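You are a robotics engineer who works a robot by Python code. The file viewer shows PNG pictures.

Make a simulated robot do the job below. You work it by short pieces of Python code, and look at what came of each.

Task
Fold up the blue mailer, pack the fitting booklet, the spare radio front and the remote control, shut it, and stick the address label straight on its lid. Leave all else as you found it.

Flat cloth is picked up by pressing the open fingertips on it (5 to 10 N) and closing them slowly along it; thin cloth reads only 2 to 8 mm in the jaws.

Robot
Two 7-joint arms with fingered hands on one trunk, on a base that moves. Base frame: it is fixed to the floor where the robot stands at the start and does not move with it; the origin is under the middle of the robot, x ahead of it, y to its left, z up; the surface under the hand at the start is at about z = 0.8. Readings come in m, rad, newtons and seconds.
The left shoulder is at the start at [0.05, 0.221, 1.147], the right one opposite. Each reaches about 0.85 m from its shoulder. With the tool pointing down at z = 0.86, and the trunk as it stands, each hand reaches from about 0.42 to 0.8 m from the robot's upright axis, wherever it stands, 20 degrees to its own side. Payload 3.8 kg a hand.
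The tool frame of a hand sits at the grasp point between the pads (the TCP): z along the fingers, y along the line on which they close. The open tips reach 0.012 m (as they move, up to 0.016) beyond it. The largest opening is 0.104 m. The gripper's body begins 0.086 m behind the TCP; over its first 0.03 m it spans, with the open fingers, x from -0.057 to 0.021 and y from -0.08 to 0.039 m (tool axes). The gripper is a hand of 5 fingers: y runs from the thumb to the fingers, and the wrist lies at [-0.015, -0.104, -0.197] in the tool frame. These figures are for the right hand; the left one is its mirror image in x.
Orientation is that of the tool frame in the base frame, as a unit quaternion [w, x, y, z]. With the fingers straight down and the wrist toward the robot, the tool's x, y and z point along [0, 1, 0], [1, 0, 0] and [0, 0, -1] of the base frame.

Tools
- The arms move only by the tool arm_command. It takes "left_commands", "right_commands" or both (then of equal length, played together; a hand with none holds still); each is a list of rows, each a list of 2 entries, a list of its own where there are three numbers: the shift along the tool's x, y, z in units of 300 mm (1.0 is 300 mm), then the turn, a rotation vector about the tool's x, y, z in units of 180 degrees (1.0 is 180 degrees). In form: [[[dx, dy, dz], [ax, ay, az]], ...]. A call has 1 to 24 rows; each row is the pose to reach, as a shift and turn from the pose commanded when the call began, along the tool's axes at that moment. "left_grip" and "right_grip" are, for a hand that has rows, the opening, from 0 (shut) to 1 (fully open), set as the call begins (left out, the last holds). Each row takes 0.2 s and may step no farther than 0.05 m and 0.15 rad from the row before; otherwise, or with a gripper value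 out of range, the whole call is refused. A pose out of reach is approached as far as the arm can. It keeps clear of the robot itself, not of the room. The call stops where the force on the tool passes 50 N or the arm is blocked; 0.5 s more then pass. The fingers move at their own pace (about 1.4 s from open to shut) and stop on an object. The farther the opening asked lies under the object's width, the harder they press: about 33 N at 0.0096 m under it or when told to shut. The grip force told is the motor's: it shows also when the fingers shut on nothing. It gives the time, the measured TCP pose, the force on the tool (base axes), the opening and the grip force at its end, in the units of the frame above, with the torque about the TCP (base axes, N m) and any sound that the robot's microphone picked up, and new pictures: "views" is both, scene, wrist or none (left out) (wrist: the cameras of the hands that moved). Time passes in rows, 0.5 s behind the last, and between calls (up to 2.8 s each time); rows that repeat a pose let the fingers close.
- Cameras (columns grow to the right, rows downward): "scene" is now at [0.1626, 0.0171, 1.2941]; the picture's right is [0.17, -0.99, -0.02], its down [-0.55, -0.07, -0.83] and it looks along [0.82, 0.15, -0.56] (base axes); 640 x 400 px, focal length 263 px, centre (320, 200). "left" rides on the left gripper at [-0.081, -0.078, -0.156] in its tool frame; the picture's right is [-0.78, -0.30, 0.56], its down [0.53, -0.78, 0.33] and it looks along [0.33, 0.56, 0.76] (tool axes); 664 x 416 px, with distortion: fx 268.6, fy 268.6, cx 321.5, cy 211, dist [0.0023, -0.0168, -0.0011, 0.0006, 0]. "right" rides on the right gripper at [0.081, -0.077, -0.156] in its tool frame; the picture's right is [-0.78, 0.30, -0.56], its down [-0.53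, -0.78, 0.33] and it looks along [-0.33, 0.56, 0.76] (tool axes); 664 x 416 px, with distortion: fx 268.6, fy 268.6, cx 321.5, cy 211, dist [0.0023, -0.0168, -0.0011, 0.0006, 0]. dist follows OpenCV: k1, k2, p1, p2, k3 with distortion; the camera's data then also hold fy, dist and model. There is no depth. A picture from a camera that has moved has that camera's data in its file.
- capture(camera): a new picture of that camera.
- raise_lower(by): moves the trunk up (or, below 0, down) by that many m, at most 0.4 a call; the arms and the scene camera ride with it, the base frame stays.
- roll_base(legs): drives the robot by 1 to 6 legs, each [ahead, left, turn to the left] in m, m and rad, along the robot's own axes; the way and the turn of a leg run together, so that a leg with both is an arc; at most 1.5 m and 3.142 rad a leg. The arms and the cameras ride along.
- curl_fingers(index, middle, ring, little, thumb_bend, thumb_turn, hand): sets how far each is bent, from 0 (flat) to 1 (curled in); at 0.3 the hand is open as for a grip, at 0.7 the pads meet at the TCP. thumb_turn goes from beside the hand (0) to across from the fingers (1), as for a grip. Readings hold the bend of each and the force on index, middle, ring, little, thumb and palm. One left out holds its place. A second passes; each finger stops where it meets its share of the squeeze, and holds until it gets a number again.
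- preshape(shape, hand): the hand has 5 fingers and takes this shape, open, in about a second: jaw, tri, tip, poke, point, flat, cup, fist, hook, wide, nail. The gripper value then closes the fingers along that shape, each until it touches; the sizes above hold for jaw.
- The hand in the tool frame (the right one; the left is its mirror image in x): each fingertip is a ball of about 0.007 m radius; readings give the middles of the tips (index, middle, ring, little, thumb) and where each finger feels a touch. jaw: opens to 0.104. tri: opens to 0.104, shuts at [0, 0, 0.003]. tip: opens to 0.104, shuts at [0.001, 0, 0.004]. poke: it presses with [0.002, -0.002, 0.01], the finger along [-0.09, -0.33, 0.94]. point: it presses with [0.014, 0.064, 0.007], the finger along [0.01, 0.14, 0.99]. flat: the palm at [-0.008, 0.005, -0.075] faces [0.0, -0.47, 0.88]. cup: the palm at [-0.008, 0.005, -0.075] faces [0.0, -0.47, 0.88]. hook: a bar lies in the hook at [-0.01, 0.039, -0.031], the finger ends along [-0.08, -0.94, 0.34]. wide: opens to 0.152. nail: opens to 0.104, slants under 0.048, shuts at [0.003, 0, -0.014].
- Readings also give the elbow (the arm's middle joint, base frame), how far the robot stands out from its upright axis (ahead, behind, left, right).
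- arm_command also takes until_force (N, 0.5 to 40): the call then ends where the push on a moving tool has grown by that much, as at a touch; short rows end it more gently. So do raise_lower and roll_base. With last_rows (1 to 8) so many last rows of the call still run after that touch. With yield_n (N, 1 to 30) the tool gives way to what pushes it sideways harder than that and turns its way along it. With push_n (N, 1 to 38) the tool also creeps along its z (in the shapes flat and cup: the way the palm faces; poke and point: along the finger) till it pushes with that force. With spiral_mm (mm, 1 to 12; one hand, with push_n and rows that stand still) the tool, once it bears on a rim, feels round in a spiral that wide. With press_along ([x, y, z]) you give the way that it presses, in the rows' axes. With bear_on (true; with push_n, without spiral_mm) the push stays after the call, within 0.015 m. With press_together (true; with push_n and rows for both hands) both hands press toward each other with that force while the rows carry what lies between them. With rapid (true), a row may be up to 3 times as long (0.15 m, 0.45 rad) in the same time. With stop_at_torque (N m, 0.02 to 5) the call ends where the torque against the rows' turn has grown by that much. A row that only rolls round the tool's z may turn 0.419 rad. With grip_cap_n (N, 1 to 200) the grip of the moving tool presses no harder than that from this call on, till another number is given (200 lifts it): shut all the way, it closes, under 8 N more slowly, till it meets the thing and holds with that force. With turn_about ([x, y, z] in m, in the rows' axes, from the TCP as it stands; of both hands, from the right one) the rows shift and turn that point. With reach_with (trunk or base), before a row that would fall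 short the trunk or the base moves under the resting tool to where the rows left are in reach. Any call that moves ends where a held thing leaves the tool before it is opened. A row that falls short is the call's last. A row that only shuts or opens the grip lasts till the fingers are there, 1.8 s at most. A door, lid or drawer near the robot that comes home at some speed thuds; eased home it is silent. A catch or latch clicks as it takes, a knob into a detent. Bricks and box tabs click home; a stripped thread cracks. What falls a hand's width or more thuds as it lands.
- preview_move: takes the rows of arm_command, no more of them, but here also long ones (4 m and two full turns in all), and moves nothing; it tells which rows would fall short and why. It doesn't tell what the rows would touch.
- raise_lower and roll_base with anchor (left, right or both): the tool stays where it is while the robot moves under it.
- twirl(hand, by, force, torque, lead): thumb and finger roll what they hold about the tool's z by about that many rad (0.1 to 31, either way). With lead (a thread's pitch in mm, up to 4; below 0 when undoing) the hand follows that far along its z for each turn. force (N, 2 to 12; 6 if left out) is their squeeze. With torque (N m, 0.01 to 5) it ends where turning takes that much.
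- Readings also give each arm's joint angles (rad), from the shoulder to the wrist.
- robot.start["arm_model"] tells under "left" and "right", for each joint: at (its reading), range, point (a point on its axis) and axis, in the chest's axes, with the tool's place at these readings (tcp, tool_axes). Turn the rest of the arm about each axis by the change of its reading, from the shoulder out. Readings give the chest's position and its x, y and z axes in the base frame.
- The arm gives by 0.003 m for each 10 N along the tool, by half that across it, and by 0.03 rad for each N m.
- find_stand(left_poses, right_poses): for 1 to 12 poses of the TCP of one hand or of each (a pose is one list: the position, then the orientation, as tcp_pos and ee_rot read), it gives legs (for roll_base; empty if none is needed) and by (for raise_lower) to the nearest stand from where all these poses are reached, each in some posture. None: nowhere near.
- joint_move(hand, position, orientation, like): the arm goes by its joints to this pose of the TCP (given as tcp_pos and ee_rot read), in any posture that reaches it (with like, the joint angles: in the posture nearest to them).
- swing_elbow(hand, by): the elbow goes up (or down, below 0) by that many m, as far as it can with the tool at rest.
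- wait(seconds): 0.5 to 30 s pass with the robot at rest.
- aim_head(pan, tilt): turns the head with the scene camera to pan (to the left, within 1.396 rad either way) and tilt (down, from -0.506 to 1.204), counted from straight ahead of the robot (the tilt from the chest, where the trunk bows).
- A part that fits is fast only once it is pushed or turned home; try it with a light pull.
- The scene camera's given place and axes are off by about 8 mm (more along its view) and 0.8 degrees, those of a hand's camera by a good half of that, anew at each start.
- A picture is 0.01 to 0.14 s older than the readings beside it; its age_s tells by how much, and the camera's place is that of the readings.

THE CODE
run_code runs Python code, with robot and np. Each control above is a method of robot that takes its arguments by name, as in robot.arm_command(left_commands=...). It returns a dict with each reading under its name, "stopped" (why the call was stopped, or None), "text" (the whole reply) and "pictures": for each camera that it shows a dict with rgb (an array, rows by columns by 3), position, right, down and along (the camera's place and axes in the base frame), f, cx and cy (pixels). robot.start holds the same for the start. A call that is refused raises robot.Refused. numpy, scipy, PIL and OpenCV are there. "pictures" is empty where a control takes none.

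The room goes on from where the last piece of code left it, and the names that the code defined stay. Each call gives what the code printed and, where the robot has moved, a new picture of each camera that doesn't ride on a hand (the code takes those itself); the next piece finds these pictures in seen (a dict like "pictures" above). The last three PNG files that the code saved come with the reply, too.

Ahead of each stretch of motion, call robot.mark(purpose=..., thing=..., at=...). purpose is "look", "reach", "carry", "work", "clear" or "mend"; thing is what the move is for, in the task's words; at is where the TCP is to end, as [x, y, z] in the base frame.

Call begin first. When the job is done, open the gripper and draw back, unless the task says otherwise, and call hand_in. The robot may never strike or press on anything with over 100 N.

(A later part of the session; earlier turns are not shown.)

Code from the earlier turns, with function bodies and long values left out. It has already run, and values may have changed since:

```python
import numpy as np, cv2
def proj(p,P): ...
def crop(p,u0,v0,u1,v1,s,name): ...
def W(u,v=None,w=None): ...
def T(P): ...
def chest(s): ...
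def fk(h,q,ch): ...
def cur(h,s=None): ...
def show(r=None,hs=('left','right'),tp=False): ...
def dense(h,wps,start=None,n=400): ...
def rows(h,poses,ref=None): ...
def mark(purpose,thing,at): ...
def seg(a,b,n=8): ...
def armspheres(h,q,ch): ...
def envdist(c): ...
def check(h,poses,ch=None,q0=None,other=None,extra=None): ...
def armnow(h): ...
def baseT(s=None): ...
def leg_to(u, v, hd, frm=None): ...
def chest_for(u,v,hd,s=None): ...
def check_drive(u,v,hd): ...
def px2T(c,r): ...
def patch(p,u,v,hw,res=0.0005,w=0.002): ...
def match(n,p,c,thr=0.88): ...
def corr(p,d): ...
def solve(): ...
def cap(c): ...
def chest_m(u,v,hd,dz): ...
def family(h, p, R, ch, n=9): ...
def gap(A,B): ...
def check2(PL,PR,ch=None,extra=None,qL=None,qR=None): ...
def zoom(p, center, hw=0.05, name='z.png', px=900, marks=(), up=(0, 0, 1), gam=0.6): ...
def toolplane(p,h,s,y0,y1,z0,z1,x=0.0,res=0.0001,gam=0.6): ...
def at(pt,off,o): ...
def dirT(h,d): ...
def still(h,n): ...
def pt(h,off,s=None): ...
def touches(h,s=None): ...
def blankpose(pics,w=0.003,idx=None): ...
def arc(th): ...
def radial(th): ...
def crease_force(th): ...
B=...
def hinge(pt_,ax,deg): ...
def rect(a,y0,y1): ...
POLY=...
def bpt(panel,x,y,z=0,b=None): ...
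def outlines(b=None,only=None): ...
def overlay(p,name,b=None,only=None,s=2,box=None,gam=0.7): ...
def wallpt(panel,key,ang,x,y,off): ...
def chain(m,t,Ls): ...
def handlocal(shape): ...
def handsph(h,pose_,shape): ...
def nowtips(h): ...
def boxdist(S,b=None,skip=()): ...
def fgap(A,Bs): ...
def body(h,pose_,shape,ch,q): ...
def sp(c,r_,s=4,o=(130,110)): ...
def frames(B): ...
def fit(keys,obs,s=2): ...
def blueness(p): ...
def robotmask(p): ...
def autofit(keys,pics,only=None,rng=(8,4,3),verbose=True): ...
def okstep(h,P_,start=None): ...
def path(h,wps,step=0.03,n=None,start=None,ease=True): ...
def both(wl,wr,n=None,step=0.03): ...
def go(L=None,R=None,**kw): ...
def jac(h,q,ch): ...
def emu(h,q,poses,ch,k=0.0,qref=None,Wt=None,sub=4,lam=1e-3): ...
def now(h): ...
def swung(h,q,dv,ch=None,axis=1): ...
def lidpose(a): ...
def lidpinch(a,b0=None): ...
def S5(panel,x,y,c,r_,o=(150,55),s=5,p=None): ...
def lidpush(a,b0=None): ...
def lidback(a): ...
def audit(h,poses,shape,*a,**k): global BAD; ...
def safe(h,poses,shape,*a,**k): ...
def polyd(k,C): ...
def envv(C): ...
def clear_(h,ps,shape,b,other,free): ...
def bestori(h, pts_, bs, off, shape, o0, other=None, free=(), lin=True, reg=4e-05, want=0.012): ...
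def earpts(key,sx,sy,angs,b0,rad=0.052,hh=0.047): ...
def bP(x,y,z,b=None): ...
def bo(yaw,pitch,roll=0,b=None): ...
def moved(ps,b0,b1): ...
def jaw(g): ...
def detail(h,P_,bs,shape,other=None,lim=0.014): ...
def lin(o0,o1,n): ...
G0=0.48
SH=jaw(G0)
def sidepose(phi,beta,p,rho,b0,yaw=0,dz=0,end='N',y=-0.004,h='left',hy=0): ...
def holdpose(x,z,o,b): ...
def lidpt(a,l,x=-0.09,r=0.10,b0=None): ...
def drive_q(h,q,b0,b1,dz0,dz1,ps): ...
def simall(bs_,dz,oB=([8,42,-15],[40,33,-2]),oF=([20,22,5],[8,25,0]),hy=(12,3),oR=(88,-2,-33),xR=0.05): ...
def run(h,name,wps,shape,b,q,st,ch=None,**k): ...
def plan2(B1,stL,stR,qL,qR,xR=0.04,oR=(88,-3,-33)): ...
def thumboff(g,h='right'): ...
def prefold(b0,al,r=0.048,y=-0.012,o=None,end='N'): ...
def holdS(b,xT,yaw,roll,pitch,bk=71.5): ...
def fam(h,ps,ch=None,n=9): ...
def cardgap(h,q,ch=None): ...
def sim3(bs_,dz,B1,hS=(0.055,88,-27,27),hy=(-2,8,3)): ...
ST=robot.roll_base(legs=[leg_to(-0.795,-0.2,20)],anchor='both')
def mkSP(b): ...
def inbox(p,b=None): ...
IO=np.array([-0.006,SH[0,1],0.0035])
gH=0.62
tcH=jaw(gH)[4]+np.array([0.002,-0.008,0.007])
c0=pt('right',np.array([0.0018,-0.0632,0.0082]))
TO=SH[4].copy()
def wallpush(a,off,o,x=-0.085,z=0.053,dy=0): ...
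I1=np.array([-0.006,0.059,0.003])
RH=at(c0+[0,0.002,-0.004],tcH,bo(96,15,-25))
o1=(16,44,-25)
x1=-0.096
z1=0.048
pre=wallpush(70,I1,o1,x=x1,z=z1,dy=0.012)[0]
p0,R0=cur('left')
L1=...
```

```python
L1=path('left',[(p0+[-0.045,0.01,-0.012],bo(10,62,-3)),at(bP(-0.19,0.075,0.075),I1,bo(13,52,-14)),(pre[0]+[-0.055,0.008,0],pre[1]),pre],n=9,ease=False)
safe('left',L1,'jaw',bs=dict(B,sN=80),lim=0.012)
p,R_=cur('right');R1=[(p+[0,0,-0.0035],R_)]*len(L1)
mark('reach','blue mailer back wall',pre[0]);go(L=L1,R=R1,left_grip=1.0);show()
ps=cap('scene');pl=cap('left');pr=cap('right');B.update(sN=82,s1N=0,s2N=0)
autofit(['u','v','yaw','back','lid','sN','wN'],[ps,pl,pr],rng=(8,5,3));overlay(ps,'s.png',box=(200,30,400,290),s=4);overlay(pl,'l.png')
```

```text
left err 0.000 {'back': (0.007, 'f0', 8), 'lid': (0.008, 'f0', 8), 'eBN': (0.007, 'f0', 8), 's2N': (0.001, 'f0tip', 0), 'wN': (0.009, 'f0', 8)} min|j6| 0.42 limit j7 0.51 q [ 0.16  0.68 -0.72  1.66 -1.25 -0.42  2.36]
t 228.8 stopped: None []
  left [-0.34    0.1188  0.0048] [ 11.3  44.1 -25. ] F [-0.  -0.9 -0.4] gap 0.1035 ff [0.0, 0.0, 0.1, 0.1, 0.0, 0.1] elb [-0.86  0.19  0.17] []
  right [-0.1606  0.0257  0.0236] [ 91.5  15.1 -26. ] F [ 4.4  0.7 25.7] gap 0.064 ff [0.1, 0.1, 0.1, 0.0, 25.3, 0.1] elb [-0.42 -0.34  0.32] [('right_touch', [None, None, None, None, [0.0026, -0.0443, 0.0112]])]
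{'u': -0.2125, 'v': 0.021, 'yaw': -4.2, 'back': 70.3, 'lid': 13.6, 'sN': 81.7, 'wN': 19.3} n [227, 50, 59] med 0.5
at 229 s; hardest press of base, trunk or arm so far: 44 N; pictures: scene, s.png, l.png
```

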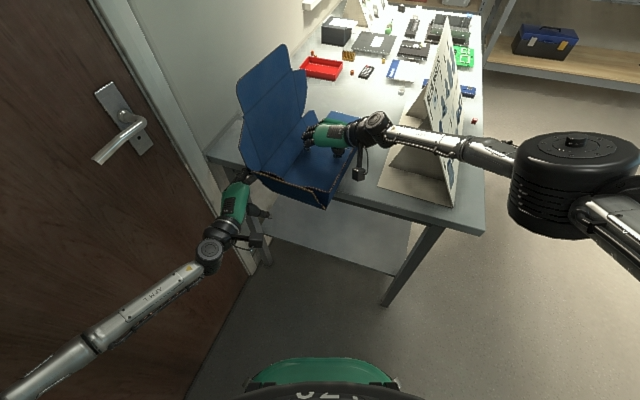

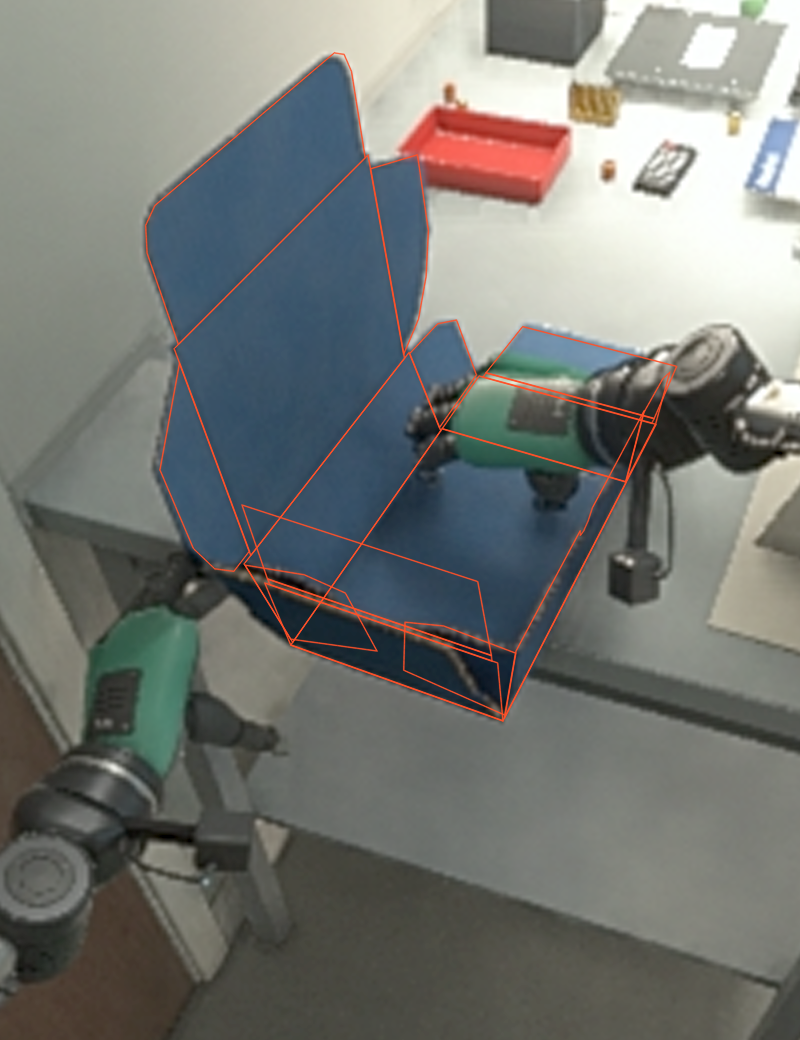

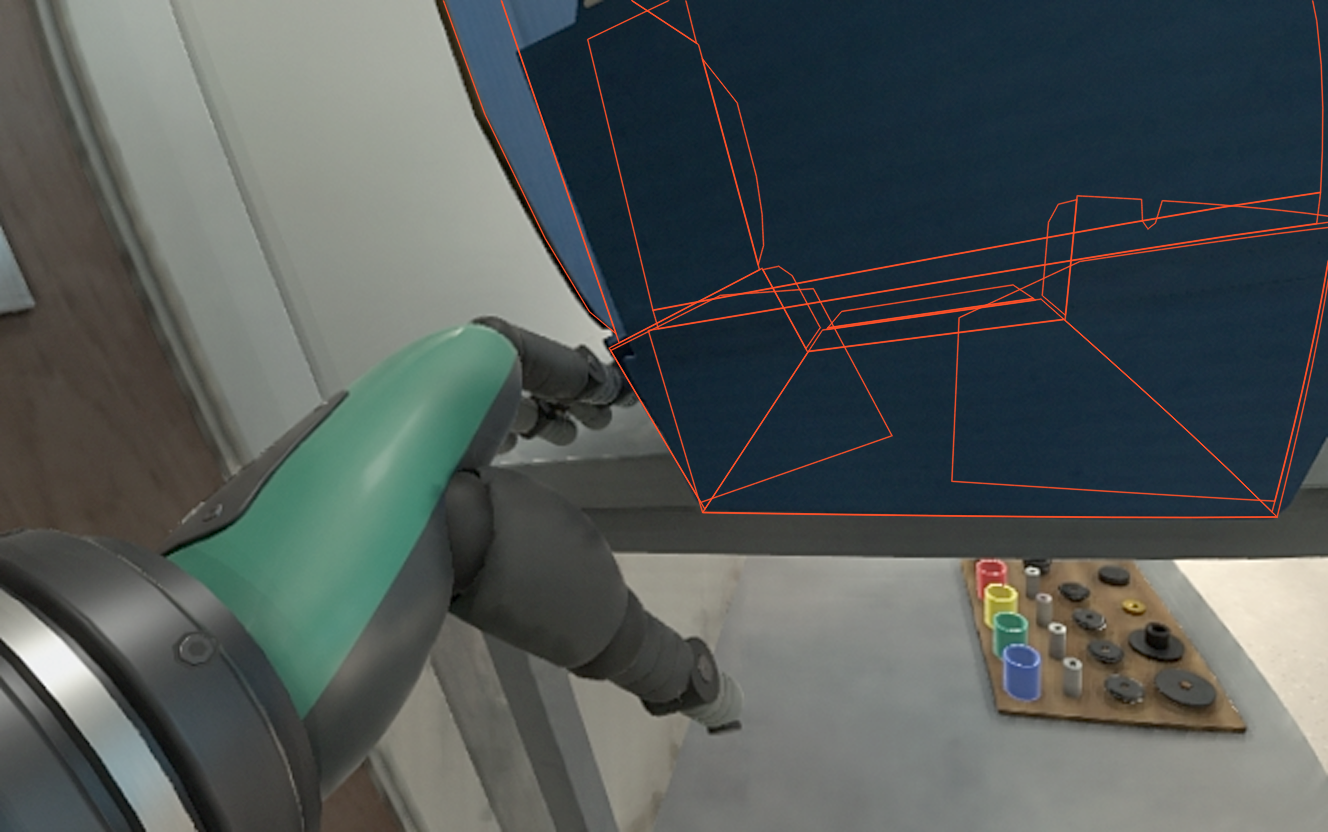

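```python
B.update(sN=65)
fit(['sN','s1N'],[(pl,'s2N',-0.264,0.068,517,50),(pl,'sN',-0.188,0.075,622,358),(ps,'s2N',-0.264,-0.068,800+440,120+648,4)])
SP=mkSP(B);phi=B['sN']+B['s1N']*0.4
a0=sidepose(phi-7,0,69,0.042,B,yaw=8)[0];p0,R0=cur('left')
L1=path('left',[(p0+[-0.055,0.0,0.0],bo(15,48,-20)),(a0[0]+[-0.035,0.055,-0.03],bo(11,60,-8)),(a0[0]+[-0.012,0.01,-0.006],a0[1]),a0],n=9)
shp=[jaw(max(G0,1-0.145*(i+1))) for i in range(9)];detail('left',L1,[B]*9,shp,lim=0.015)
L2=path('left',[sidepose(phi+8,0,68,0.042,B,yaw=9)[0],SP[5][0],SP[6][0],SP[7][0]],start=a0,n=8)
safe('left',L1+L2,SH,other=now('right'),skip=tuple(POLY))
```

```text
{'sN': 66.9544, 's1N': 2.5792} [-0.9  0.6  2.2  1.1  2.5 -2. ]
0 {'back': (0.008, 'f0tip'), 'eBN': (0.008, 'f0tip'), 'wN': (0.014, 'f0')}
1 {}
2 {}
3 {}
4 {}
5 {}
6 {}
7 {}
8 {'s2N': (0.013, 'f0tip')}
left err 0.000 {} min|j6| 0.42 limit j7 0.50 q [ 0.15  0.51 -0.7   1.91 -0.94 -0.48  1.37]
at 229 s; hardest press of base, trunk or arm so far: 44 N; pictures: none, as the robot has not moved
```

```python
mark('work','blue mailer side wall',L2[-1][0]);go(L=L1+L2,left_grip=G0);show(tp=True)
ps=cap('scene');pl=cap('left');pr=cap('right');B.update(sN=91,s1N=24,s2N=24,eFN=92,eBN=92)
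overlay(ps,'s.png',box=(200,30,400,290),s=4);overlay(pl,'l.png');overlay(pr,'r.png')
```

```text
t 232.7 stopped: None []
  left [-0.3243  0.0193  0.0933] [ 2.4 50.   0. ] F [-2.2  0.5  0.9] gap 0.0501 ff [2.6, 0.0, 0.0, 0.0, 0.0, 0.0] elb [-0.85  0.15  0.15] [('left_touch', [[-0.01, 0.0353, 0.0112], None, None, None, None])]
   tips [[-0.2998, 0.0143, 0.1165], [-0.3013, 0.0313, 0.1154], [-0.3037, 0.0477, 0.1181], [-0.3137, 0.0632, 0.1265], [-0.3436, 0.0192, 0.0659]] bend [0.5, 0.51, 0.5, 0.51, 0.51, 1.0]
  right [-0.1618  0.0254  0.0257] [ 91.5  15.1 -26. ] F [ 3.   0.8 25.2] gap 0.0649 ff [0.0, 0.1, 0.0, 0.1, 24.7, 0.0] elb [-0.42 -0.34  0.31] [('right_touch', [None, None, None, None, [0.0014, -0.0438, 0.0114]])]
   tips [[-0.1706, 0.064, 0.0285], [-0.1561, 0.0644, 0.0372], [-0.143, 0.064, 0.0461], [-0.1349, 0.0642, 0.0642], [-0.1538, -0.0113, 0.0146]] bend [0.45, 0.45, 0.45, 0.45, 0.45, 0.99]
at 233 s; hardest press of base, trunk or arm so far: 44 N; pictures: scene, s.png, l.png, r.png
```

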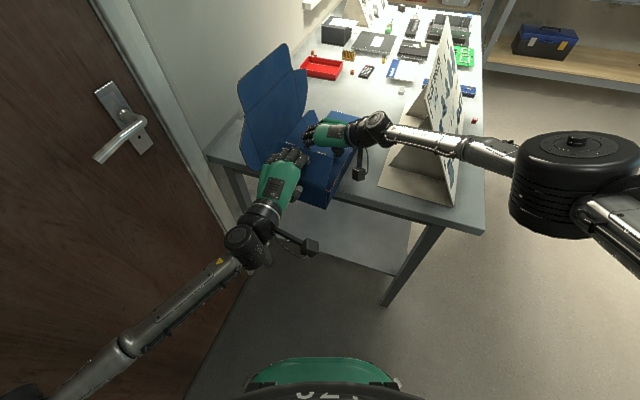

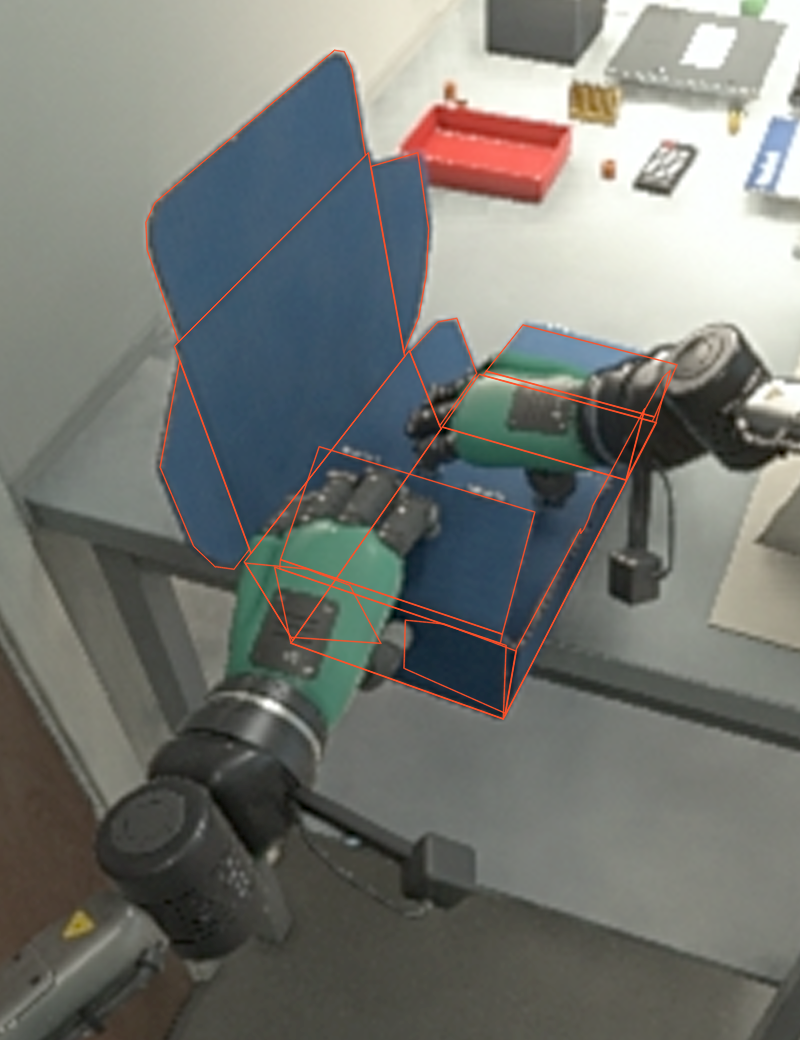

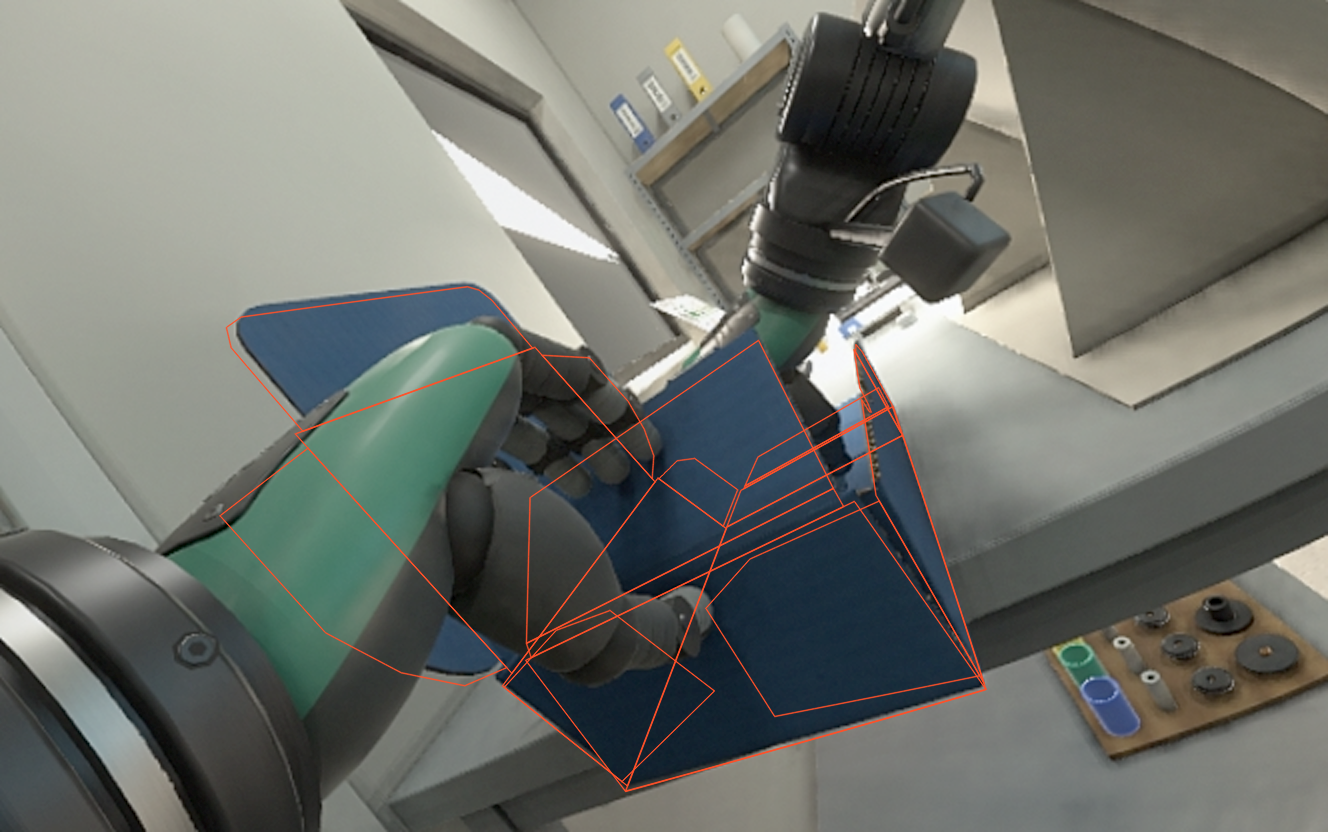

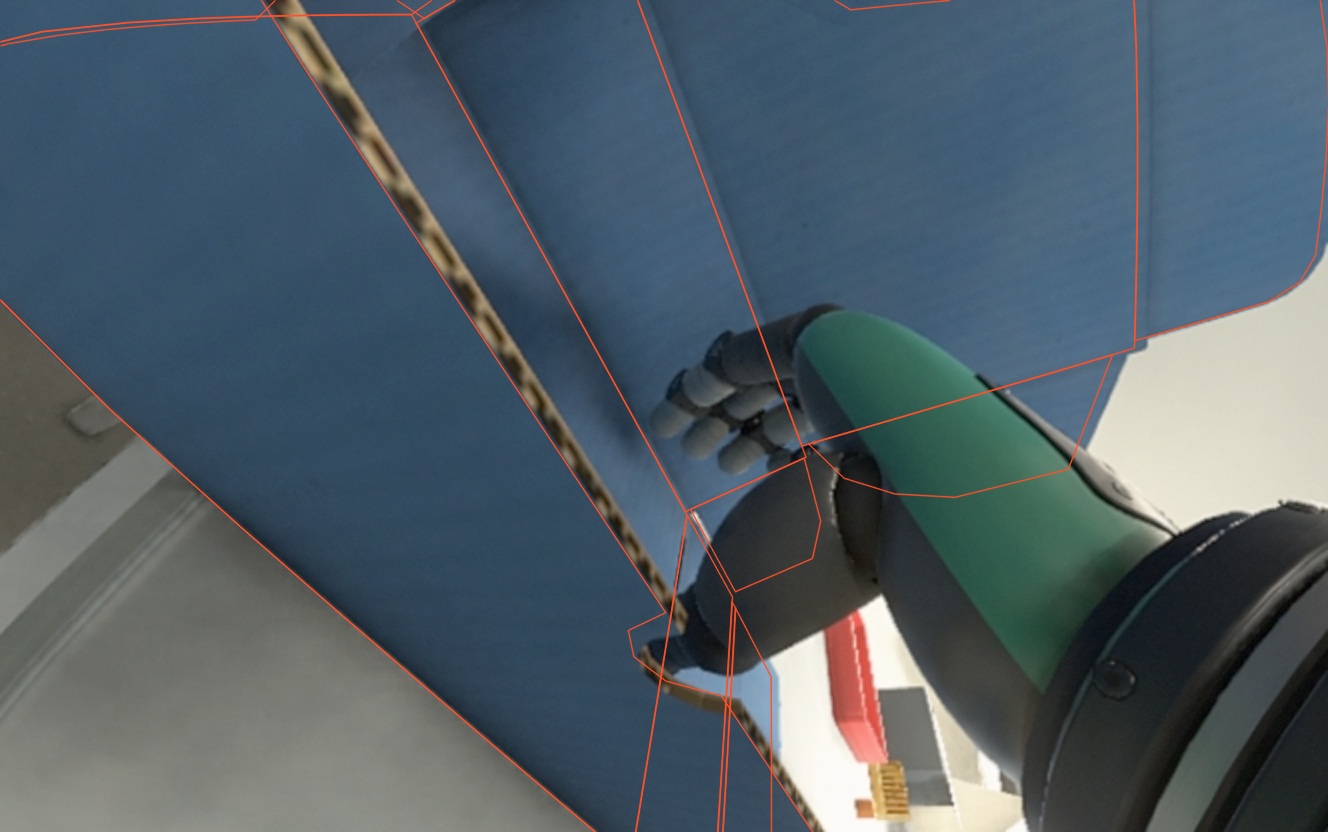

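```python
L2=path('left',[s[0] for s in SP[8:11]],n=7)
safe('left',L2,SH,other=now('right'),skip=('sN','s1N','s2N','eFN','eBN'))
mark('work','blue mailer inner wall',L2[-1][0]);go(L=L2);show(tp=True)
ps=cap('scene');pl=cap('left');pr=cap('right');B.update(sN=90,s1N=55,s2N=55)
autofit(['back','lid'],[ps,pl,pr],rng=(8,5,3))
overlay(ps,'s.png',box=(200,30,400,290),s=4);overlay(pl,'l.png');overlay(pr,'r.png')
```

```text
left err 0.000 {'other': (0.042, 'f0', 'palm', 6)} min|j6| 0.54 limit j4 0.56 q [ 0.65  0.6  -0.97  1.84  0.19 -0.93  0.78]
t 234.8 stopped: None []
  left [-0.3084  0.0188  0.0858] [-0.4 20.5 -0. ] F [-13.    4.3  36.6] gap 0.0489 ff [18.9, 18.8, 0.0, 0.0, 0.0, 0.0] elb [-0.75  0.21  0.21] [('left_touch', [[-0.0099, 0.0321, 0.011], [0.0092, 0.027, 0.01], None, None, None])]
   tips [[-0.2785, 0.0126, 0.0935], [-0.2807, 0.0295, 0.0943], [-0.277, 0.046, 0.0966], [-0.2809, 0.062, 0.1085], [-0.3386, 0.0197, 0.0714]] bend [0.52, 0.54, 0.5, 0.51, 0.51, 1.0]
  right [-0.1645  0.025   0.0234] [ 91.7  15.4 -26.2] F [ 5.8  1.4 18.3] gap 0.065 ff [0.0, 0.0, 0.0, 0.1, 18.3, 0.1] elb [-0.42 -0.34  0.31] [('right_touch', [None, None, None, None, [0.0001, -0.0455, 0.011]])]
   tips [[-0.1736, 0.0635, 0.0263], [-0.1591, 0.064, 0.0351], [-0.146, 0.0637, 0.0441], [-0.138, 0.0638, 0.0622], [-0.1545, -0.0118, 0.0128]] bend [0.45, 0.45, 0.45, 0.45, 0.45, 1.0]
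{'back': 75.1, 'lid': 11.4} n [110, 145, 63] med 1.0
at 235 s; hardest press of base, trunk or arm so far: 44 N; pictures: scene, s.png, l.png, r.png
```

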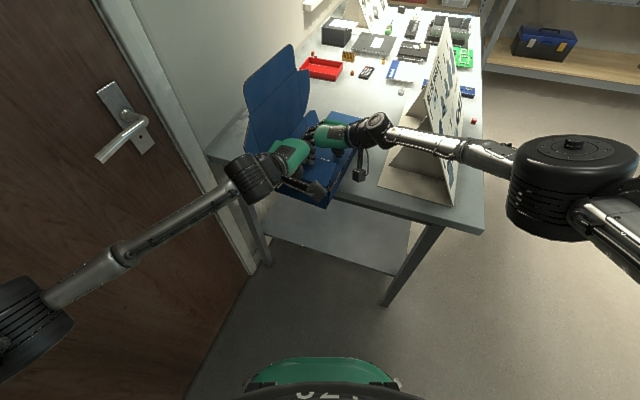

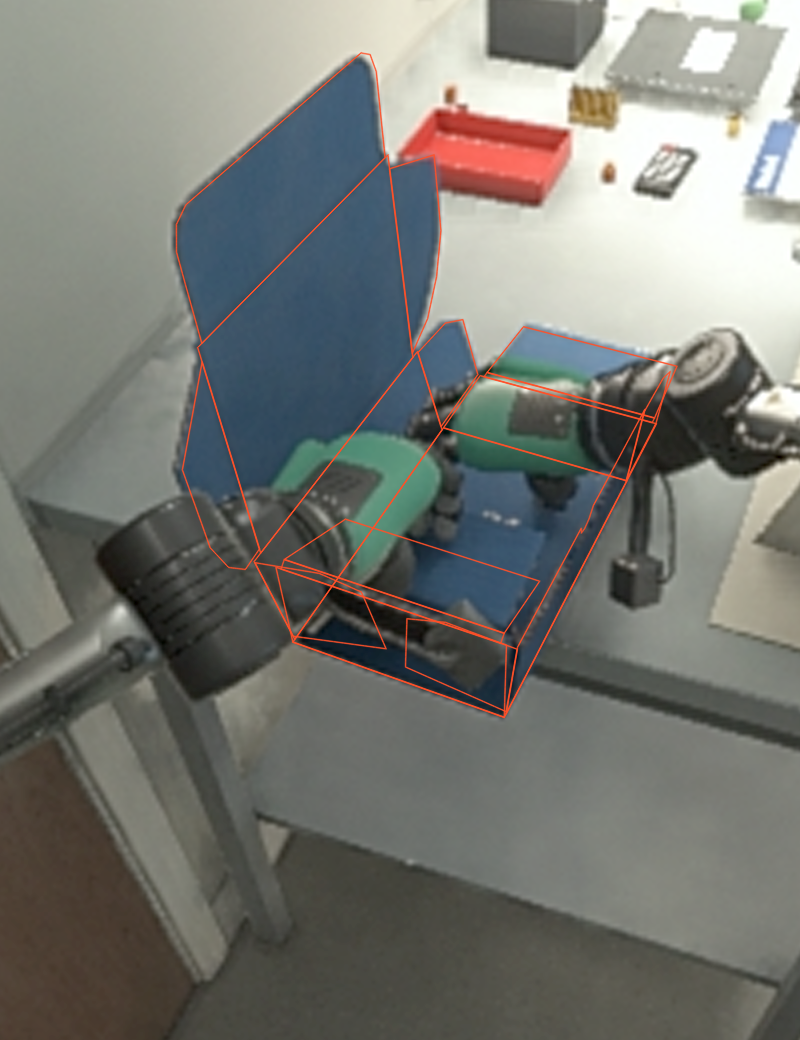

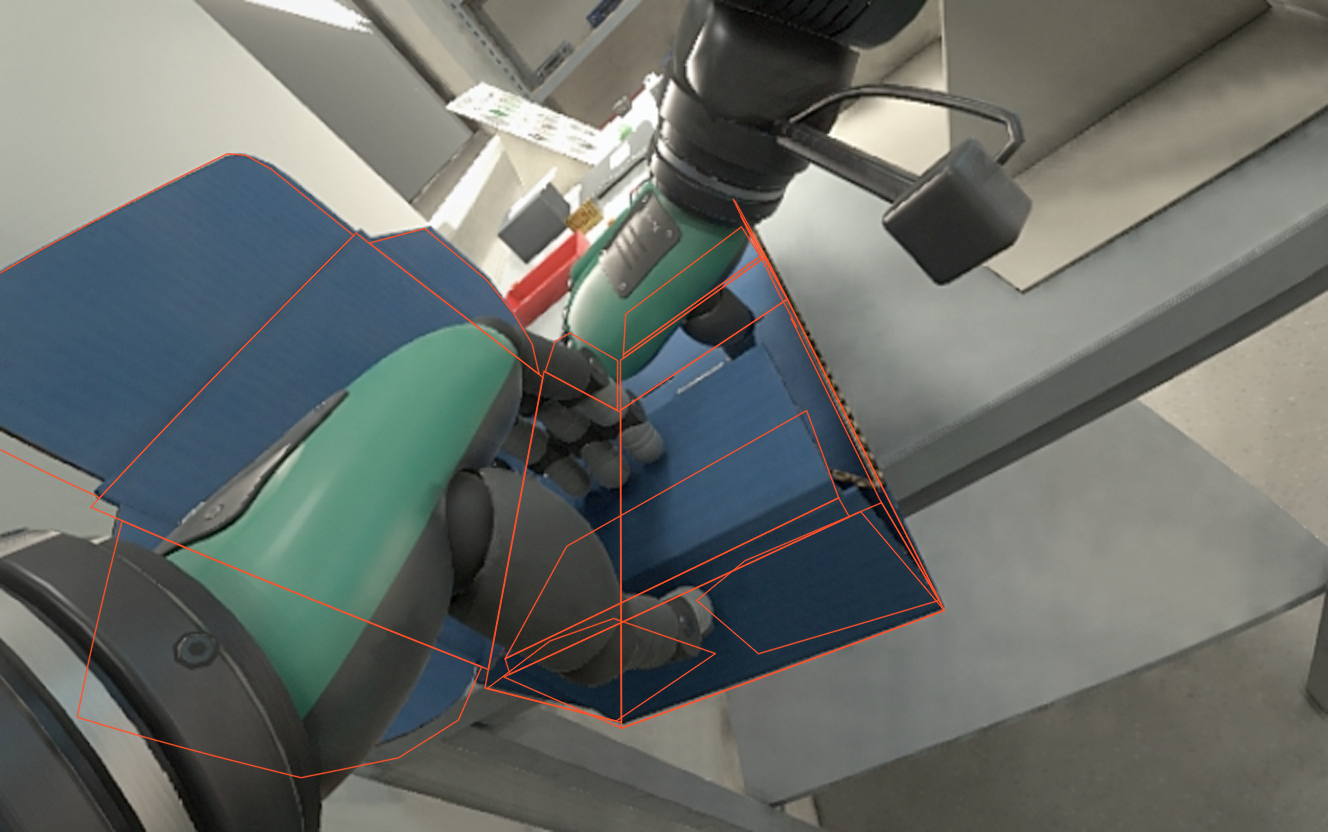

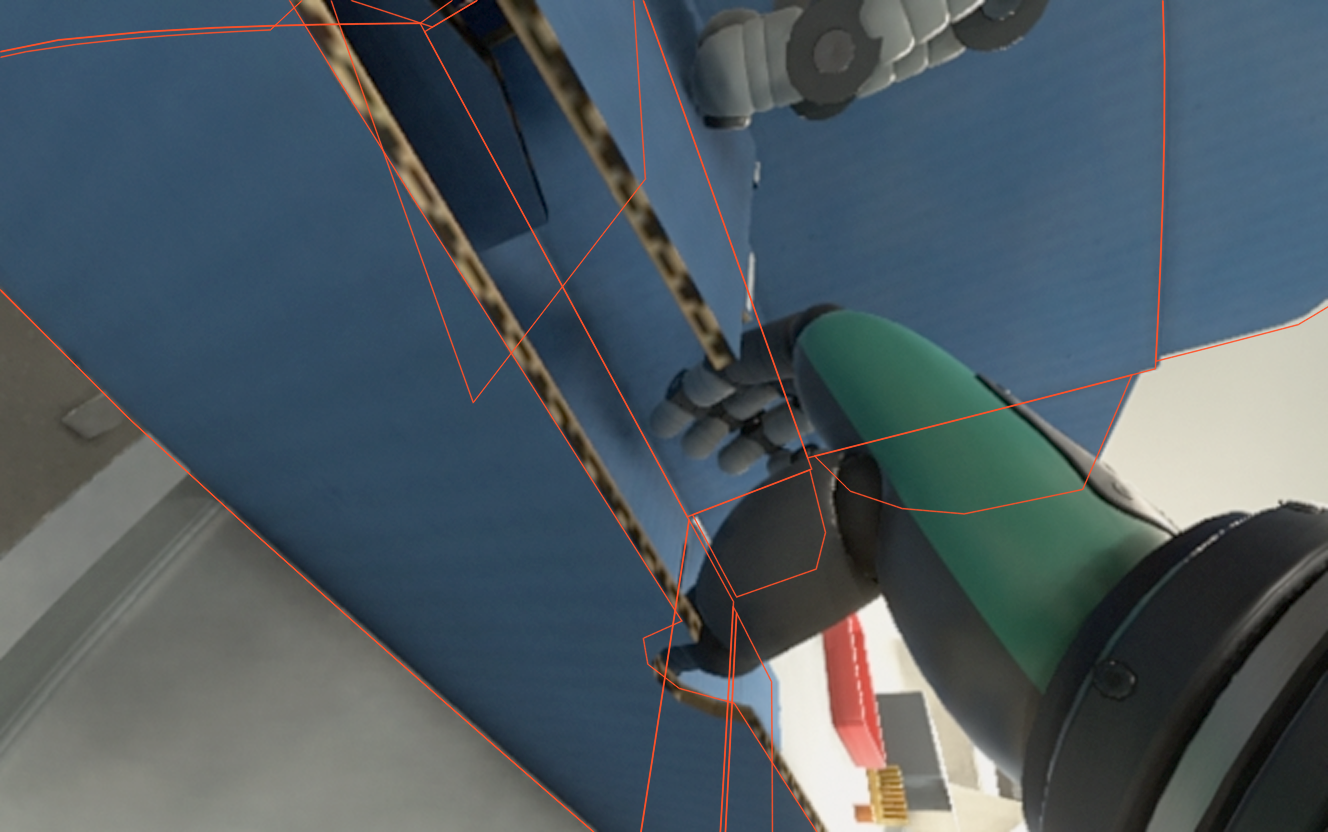

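```python
for k,sy in (('eBN',1),('eFN',-1)):
    for a in (100,115,130,145):
        b=dict(B,**{k:a});print(k,a,[(proj(pr,W(bpt(k,x,sy*y,0,b)))[0]*2+0.5).round().tolist() for x,y in ((-0.1145,0.1425),(-0.16,0.139),(-0.185,0.127),(-0.185,0.078))])
fit(['sN','s1N'],[(pr,'s2N',-0.264,-0.068,722,362),(pl,'s2N',-0.264,-0.068,762,340),(pl,'sN',-0.188,-0.075,853,492),(ps,'s2N',-0.264,-0.068,800+545,120+533,4)])
crop(pr,150,0,400,200,5,'r.png');crop(pl,330,150,490,330,6,'l.png')
```

```text
eBN 100 [[611.0, -78.0], [613.0, -86.0], [571.0, -68.0], [377.0, 48.0]]
eBN 115 [[611.0, -78.0], [632.0, -30.0], [608.0, 28.0], [430.0, 127.0]]
eBN 130 [[611.0, -78.0], [646.0, 17.0], [634.0, 98.0], [474.0, 184.0]]
eBN 145 [[611.0, -78.0], [655.0, 52.0], [650.0, 144.0], [506.0, 218.0]]
eFN 100 [[-20000.0, -20000.0], [421.0, -162.0], [467.0, -57.0], [298.0, 80.0]]
eFN 115 [[-20000.0, -20000.0], [456.0, -62.0], [507.0, 57.0], [336.0, 168.0]]
eFN 130 [[-20000.0, -20000.0], [474.0, 27.0], [528.0, 158.0], [353.0, 250.0]]
eFN 145 [[-20000.0, -20000.0], [476.0, 104.0], [533.0, 251.0], [350.0, 328.0]]
{'sN': 93.3941, 's1N': 24.069} [ 1.4  1.8 -1.3  3.5  1.2  4.1  0.1  0.4]
at 235 s; hardest press of base, trunk or arm so far: 44 N; pictures: r.png, l.png
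```

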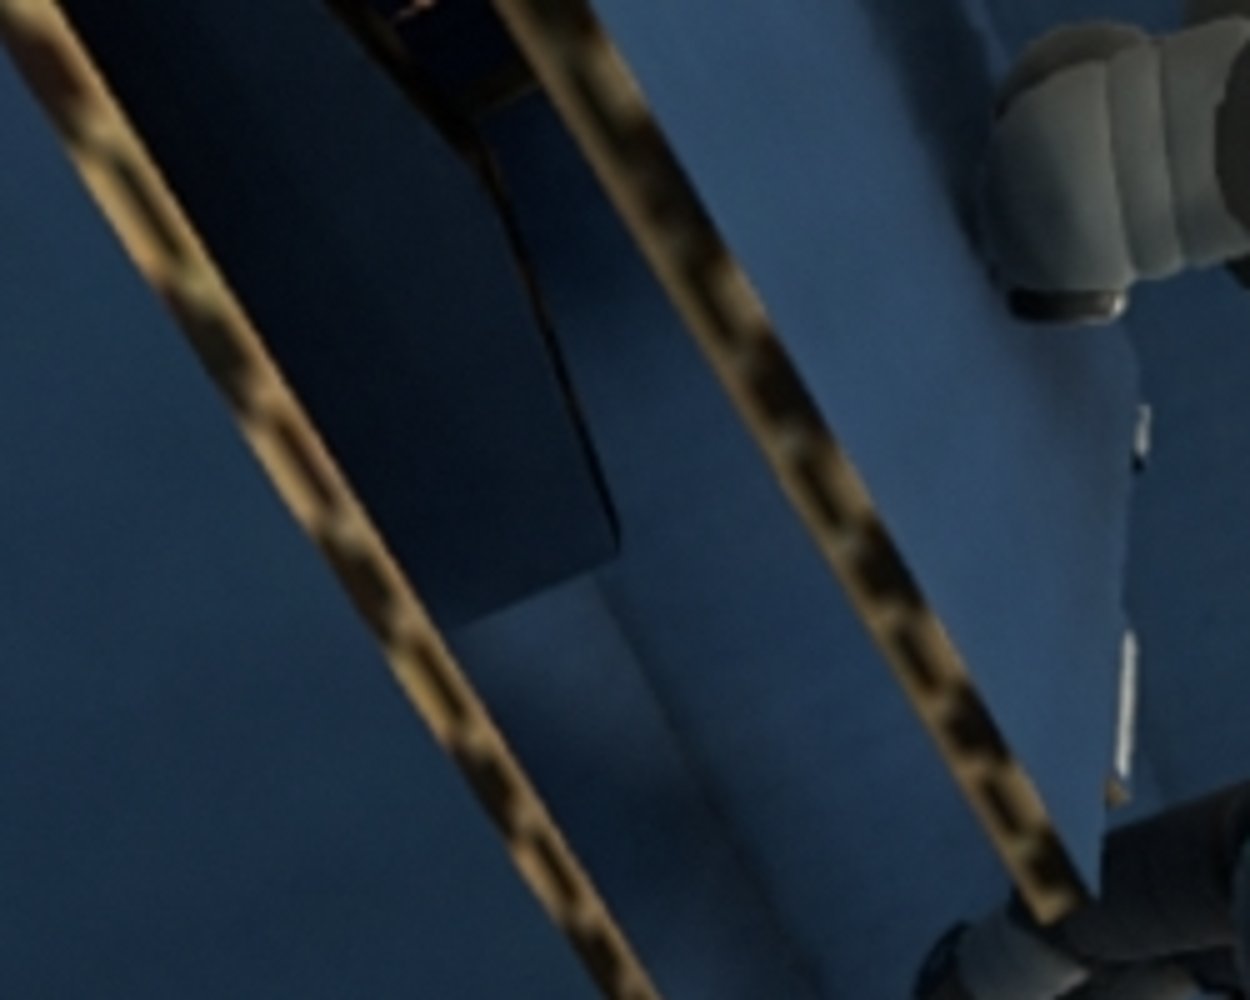

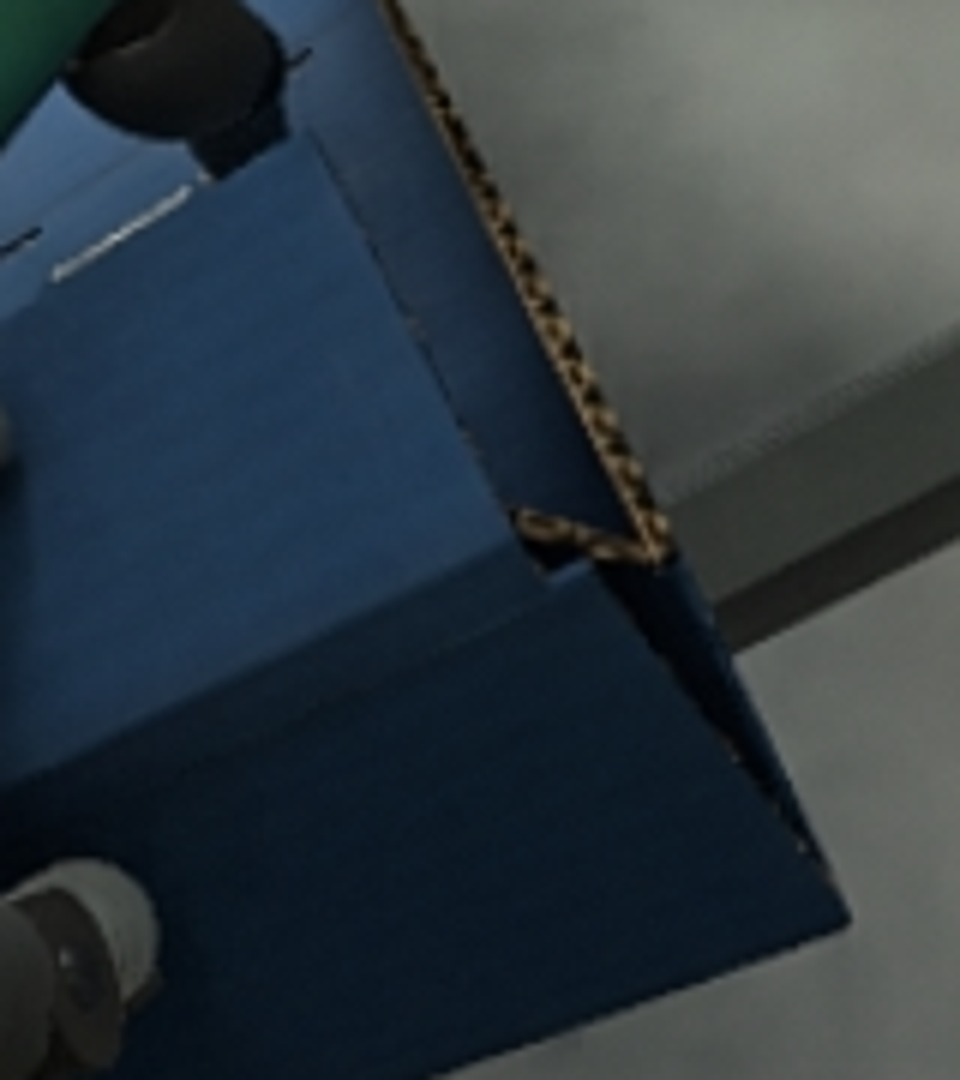

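```python
p0,R0=cur('left')
e1=sidepose(90,68,34,0.045,B,yaw=6)[0];e2=sidepose(82,52,45,0.045,B,yaw=7)[0]
print(p0,e1[0],e2[0])
# the commanded pose lies about 2 cm under the measured one: take the rows from there
ref=SP[10][0]
L1=path('left',[e1,e2],start=ref,n=5)
mark('mend','blue mailer inner wall',e2[0]);ST=robot.arm_command(left_commands=rows('left',L1,ref));show(tp=True)
ps=cap('scene');pl=cap('left');pr=cap('right');B.update(sN=82,s1N=26,s2N=26,eFN=105,eBN=92)
autofit(['u','v','yaw','back','lid','front'],[ps,pl,pr],only=('base','back','lid','tuck','front','wF','s2F','sF'),rng=(8,5,3))
overlay(ps,'s.png',box=(200,30,400,290),s=4);overlay(pl,'l.png');overlay(pr,'r.png')
```

```text
[-0.30837746  0.01875965  0.0858    ] [-0.3162763   0.01859411  0.08709702] [-0.33750699  0.02007393  0.09548215]
t 237.0 stopped: None []
  left [-0.338   0.019   0.0951] [ 2.6 45.2 -0.3] F [-0.  -0.1  0.4] gap 0.0498 ff [0.4, 0.0, 0.0, 0.0, 0.0, 0.0] elb [-0.84  0.18  0.17] [('left_touch', [[-0.0097, 0.0341, 0.0129], None, None, None, None])]
   tips [[-0.3123, 0.014, 0.1145], [-0.3129, 0.031, 0.1151], [-0.3155, 0.0477, 0.1178], [-0.3248, 0.0632, 0.1269], [-0.3595, 0.0187, 0.0694]] bend [0.51, 0.51, 0.5, 0.51, 0.51, 1.0]
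  right [-0.1639  0.0256  0.024 ] [ 91.3  14.9 -25.8] F [ 0.1 -0.4 27.7] gap 0.0686 ff [0.1, 0.0, 0.1, 0.0, 27.6, 0.0] elb [-0.42 -0.35  0.32] [('right_touch', [None, None, None, None, [0.0015, -0.0443, 0.0116]])]
   tips [[-0.1726, 0.0642, 0.0267], [-0.158, 0.0646, 0.0354], [-0.1448, 0.0642, 0.0442], [-0.1367, 0.0644, 0.0623], [-0.1561, -0.0109, 0.0117]] bend [0.45, 0.45, 0.45, 0.45, 0.42, 0.99]
{'u': -0.2112, 'v': 0.0226, 'yaw': -4.2, 'back': 75.0, 'lid': 11.5, 'front': 85.0} n [116, 118, 54] med 0.72
at 237 s; hardest press of base, trunk or arm so far: 44 N; pictures: scene, s.png, l.png, r.png
```

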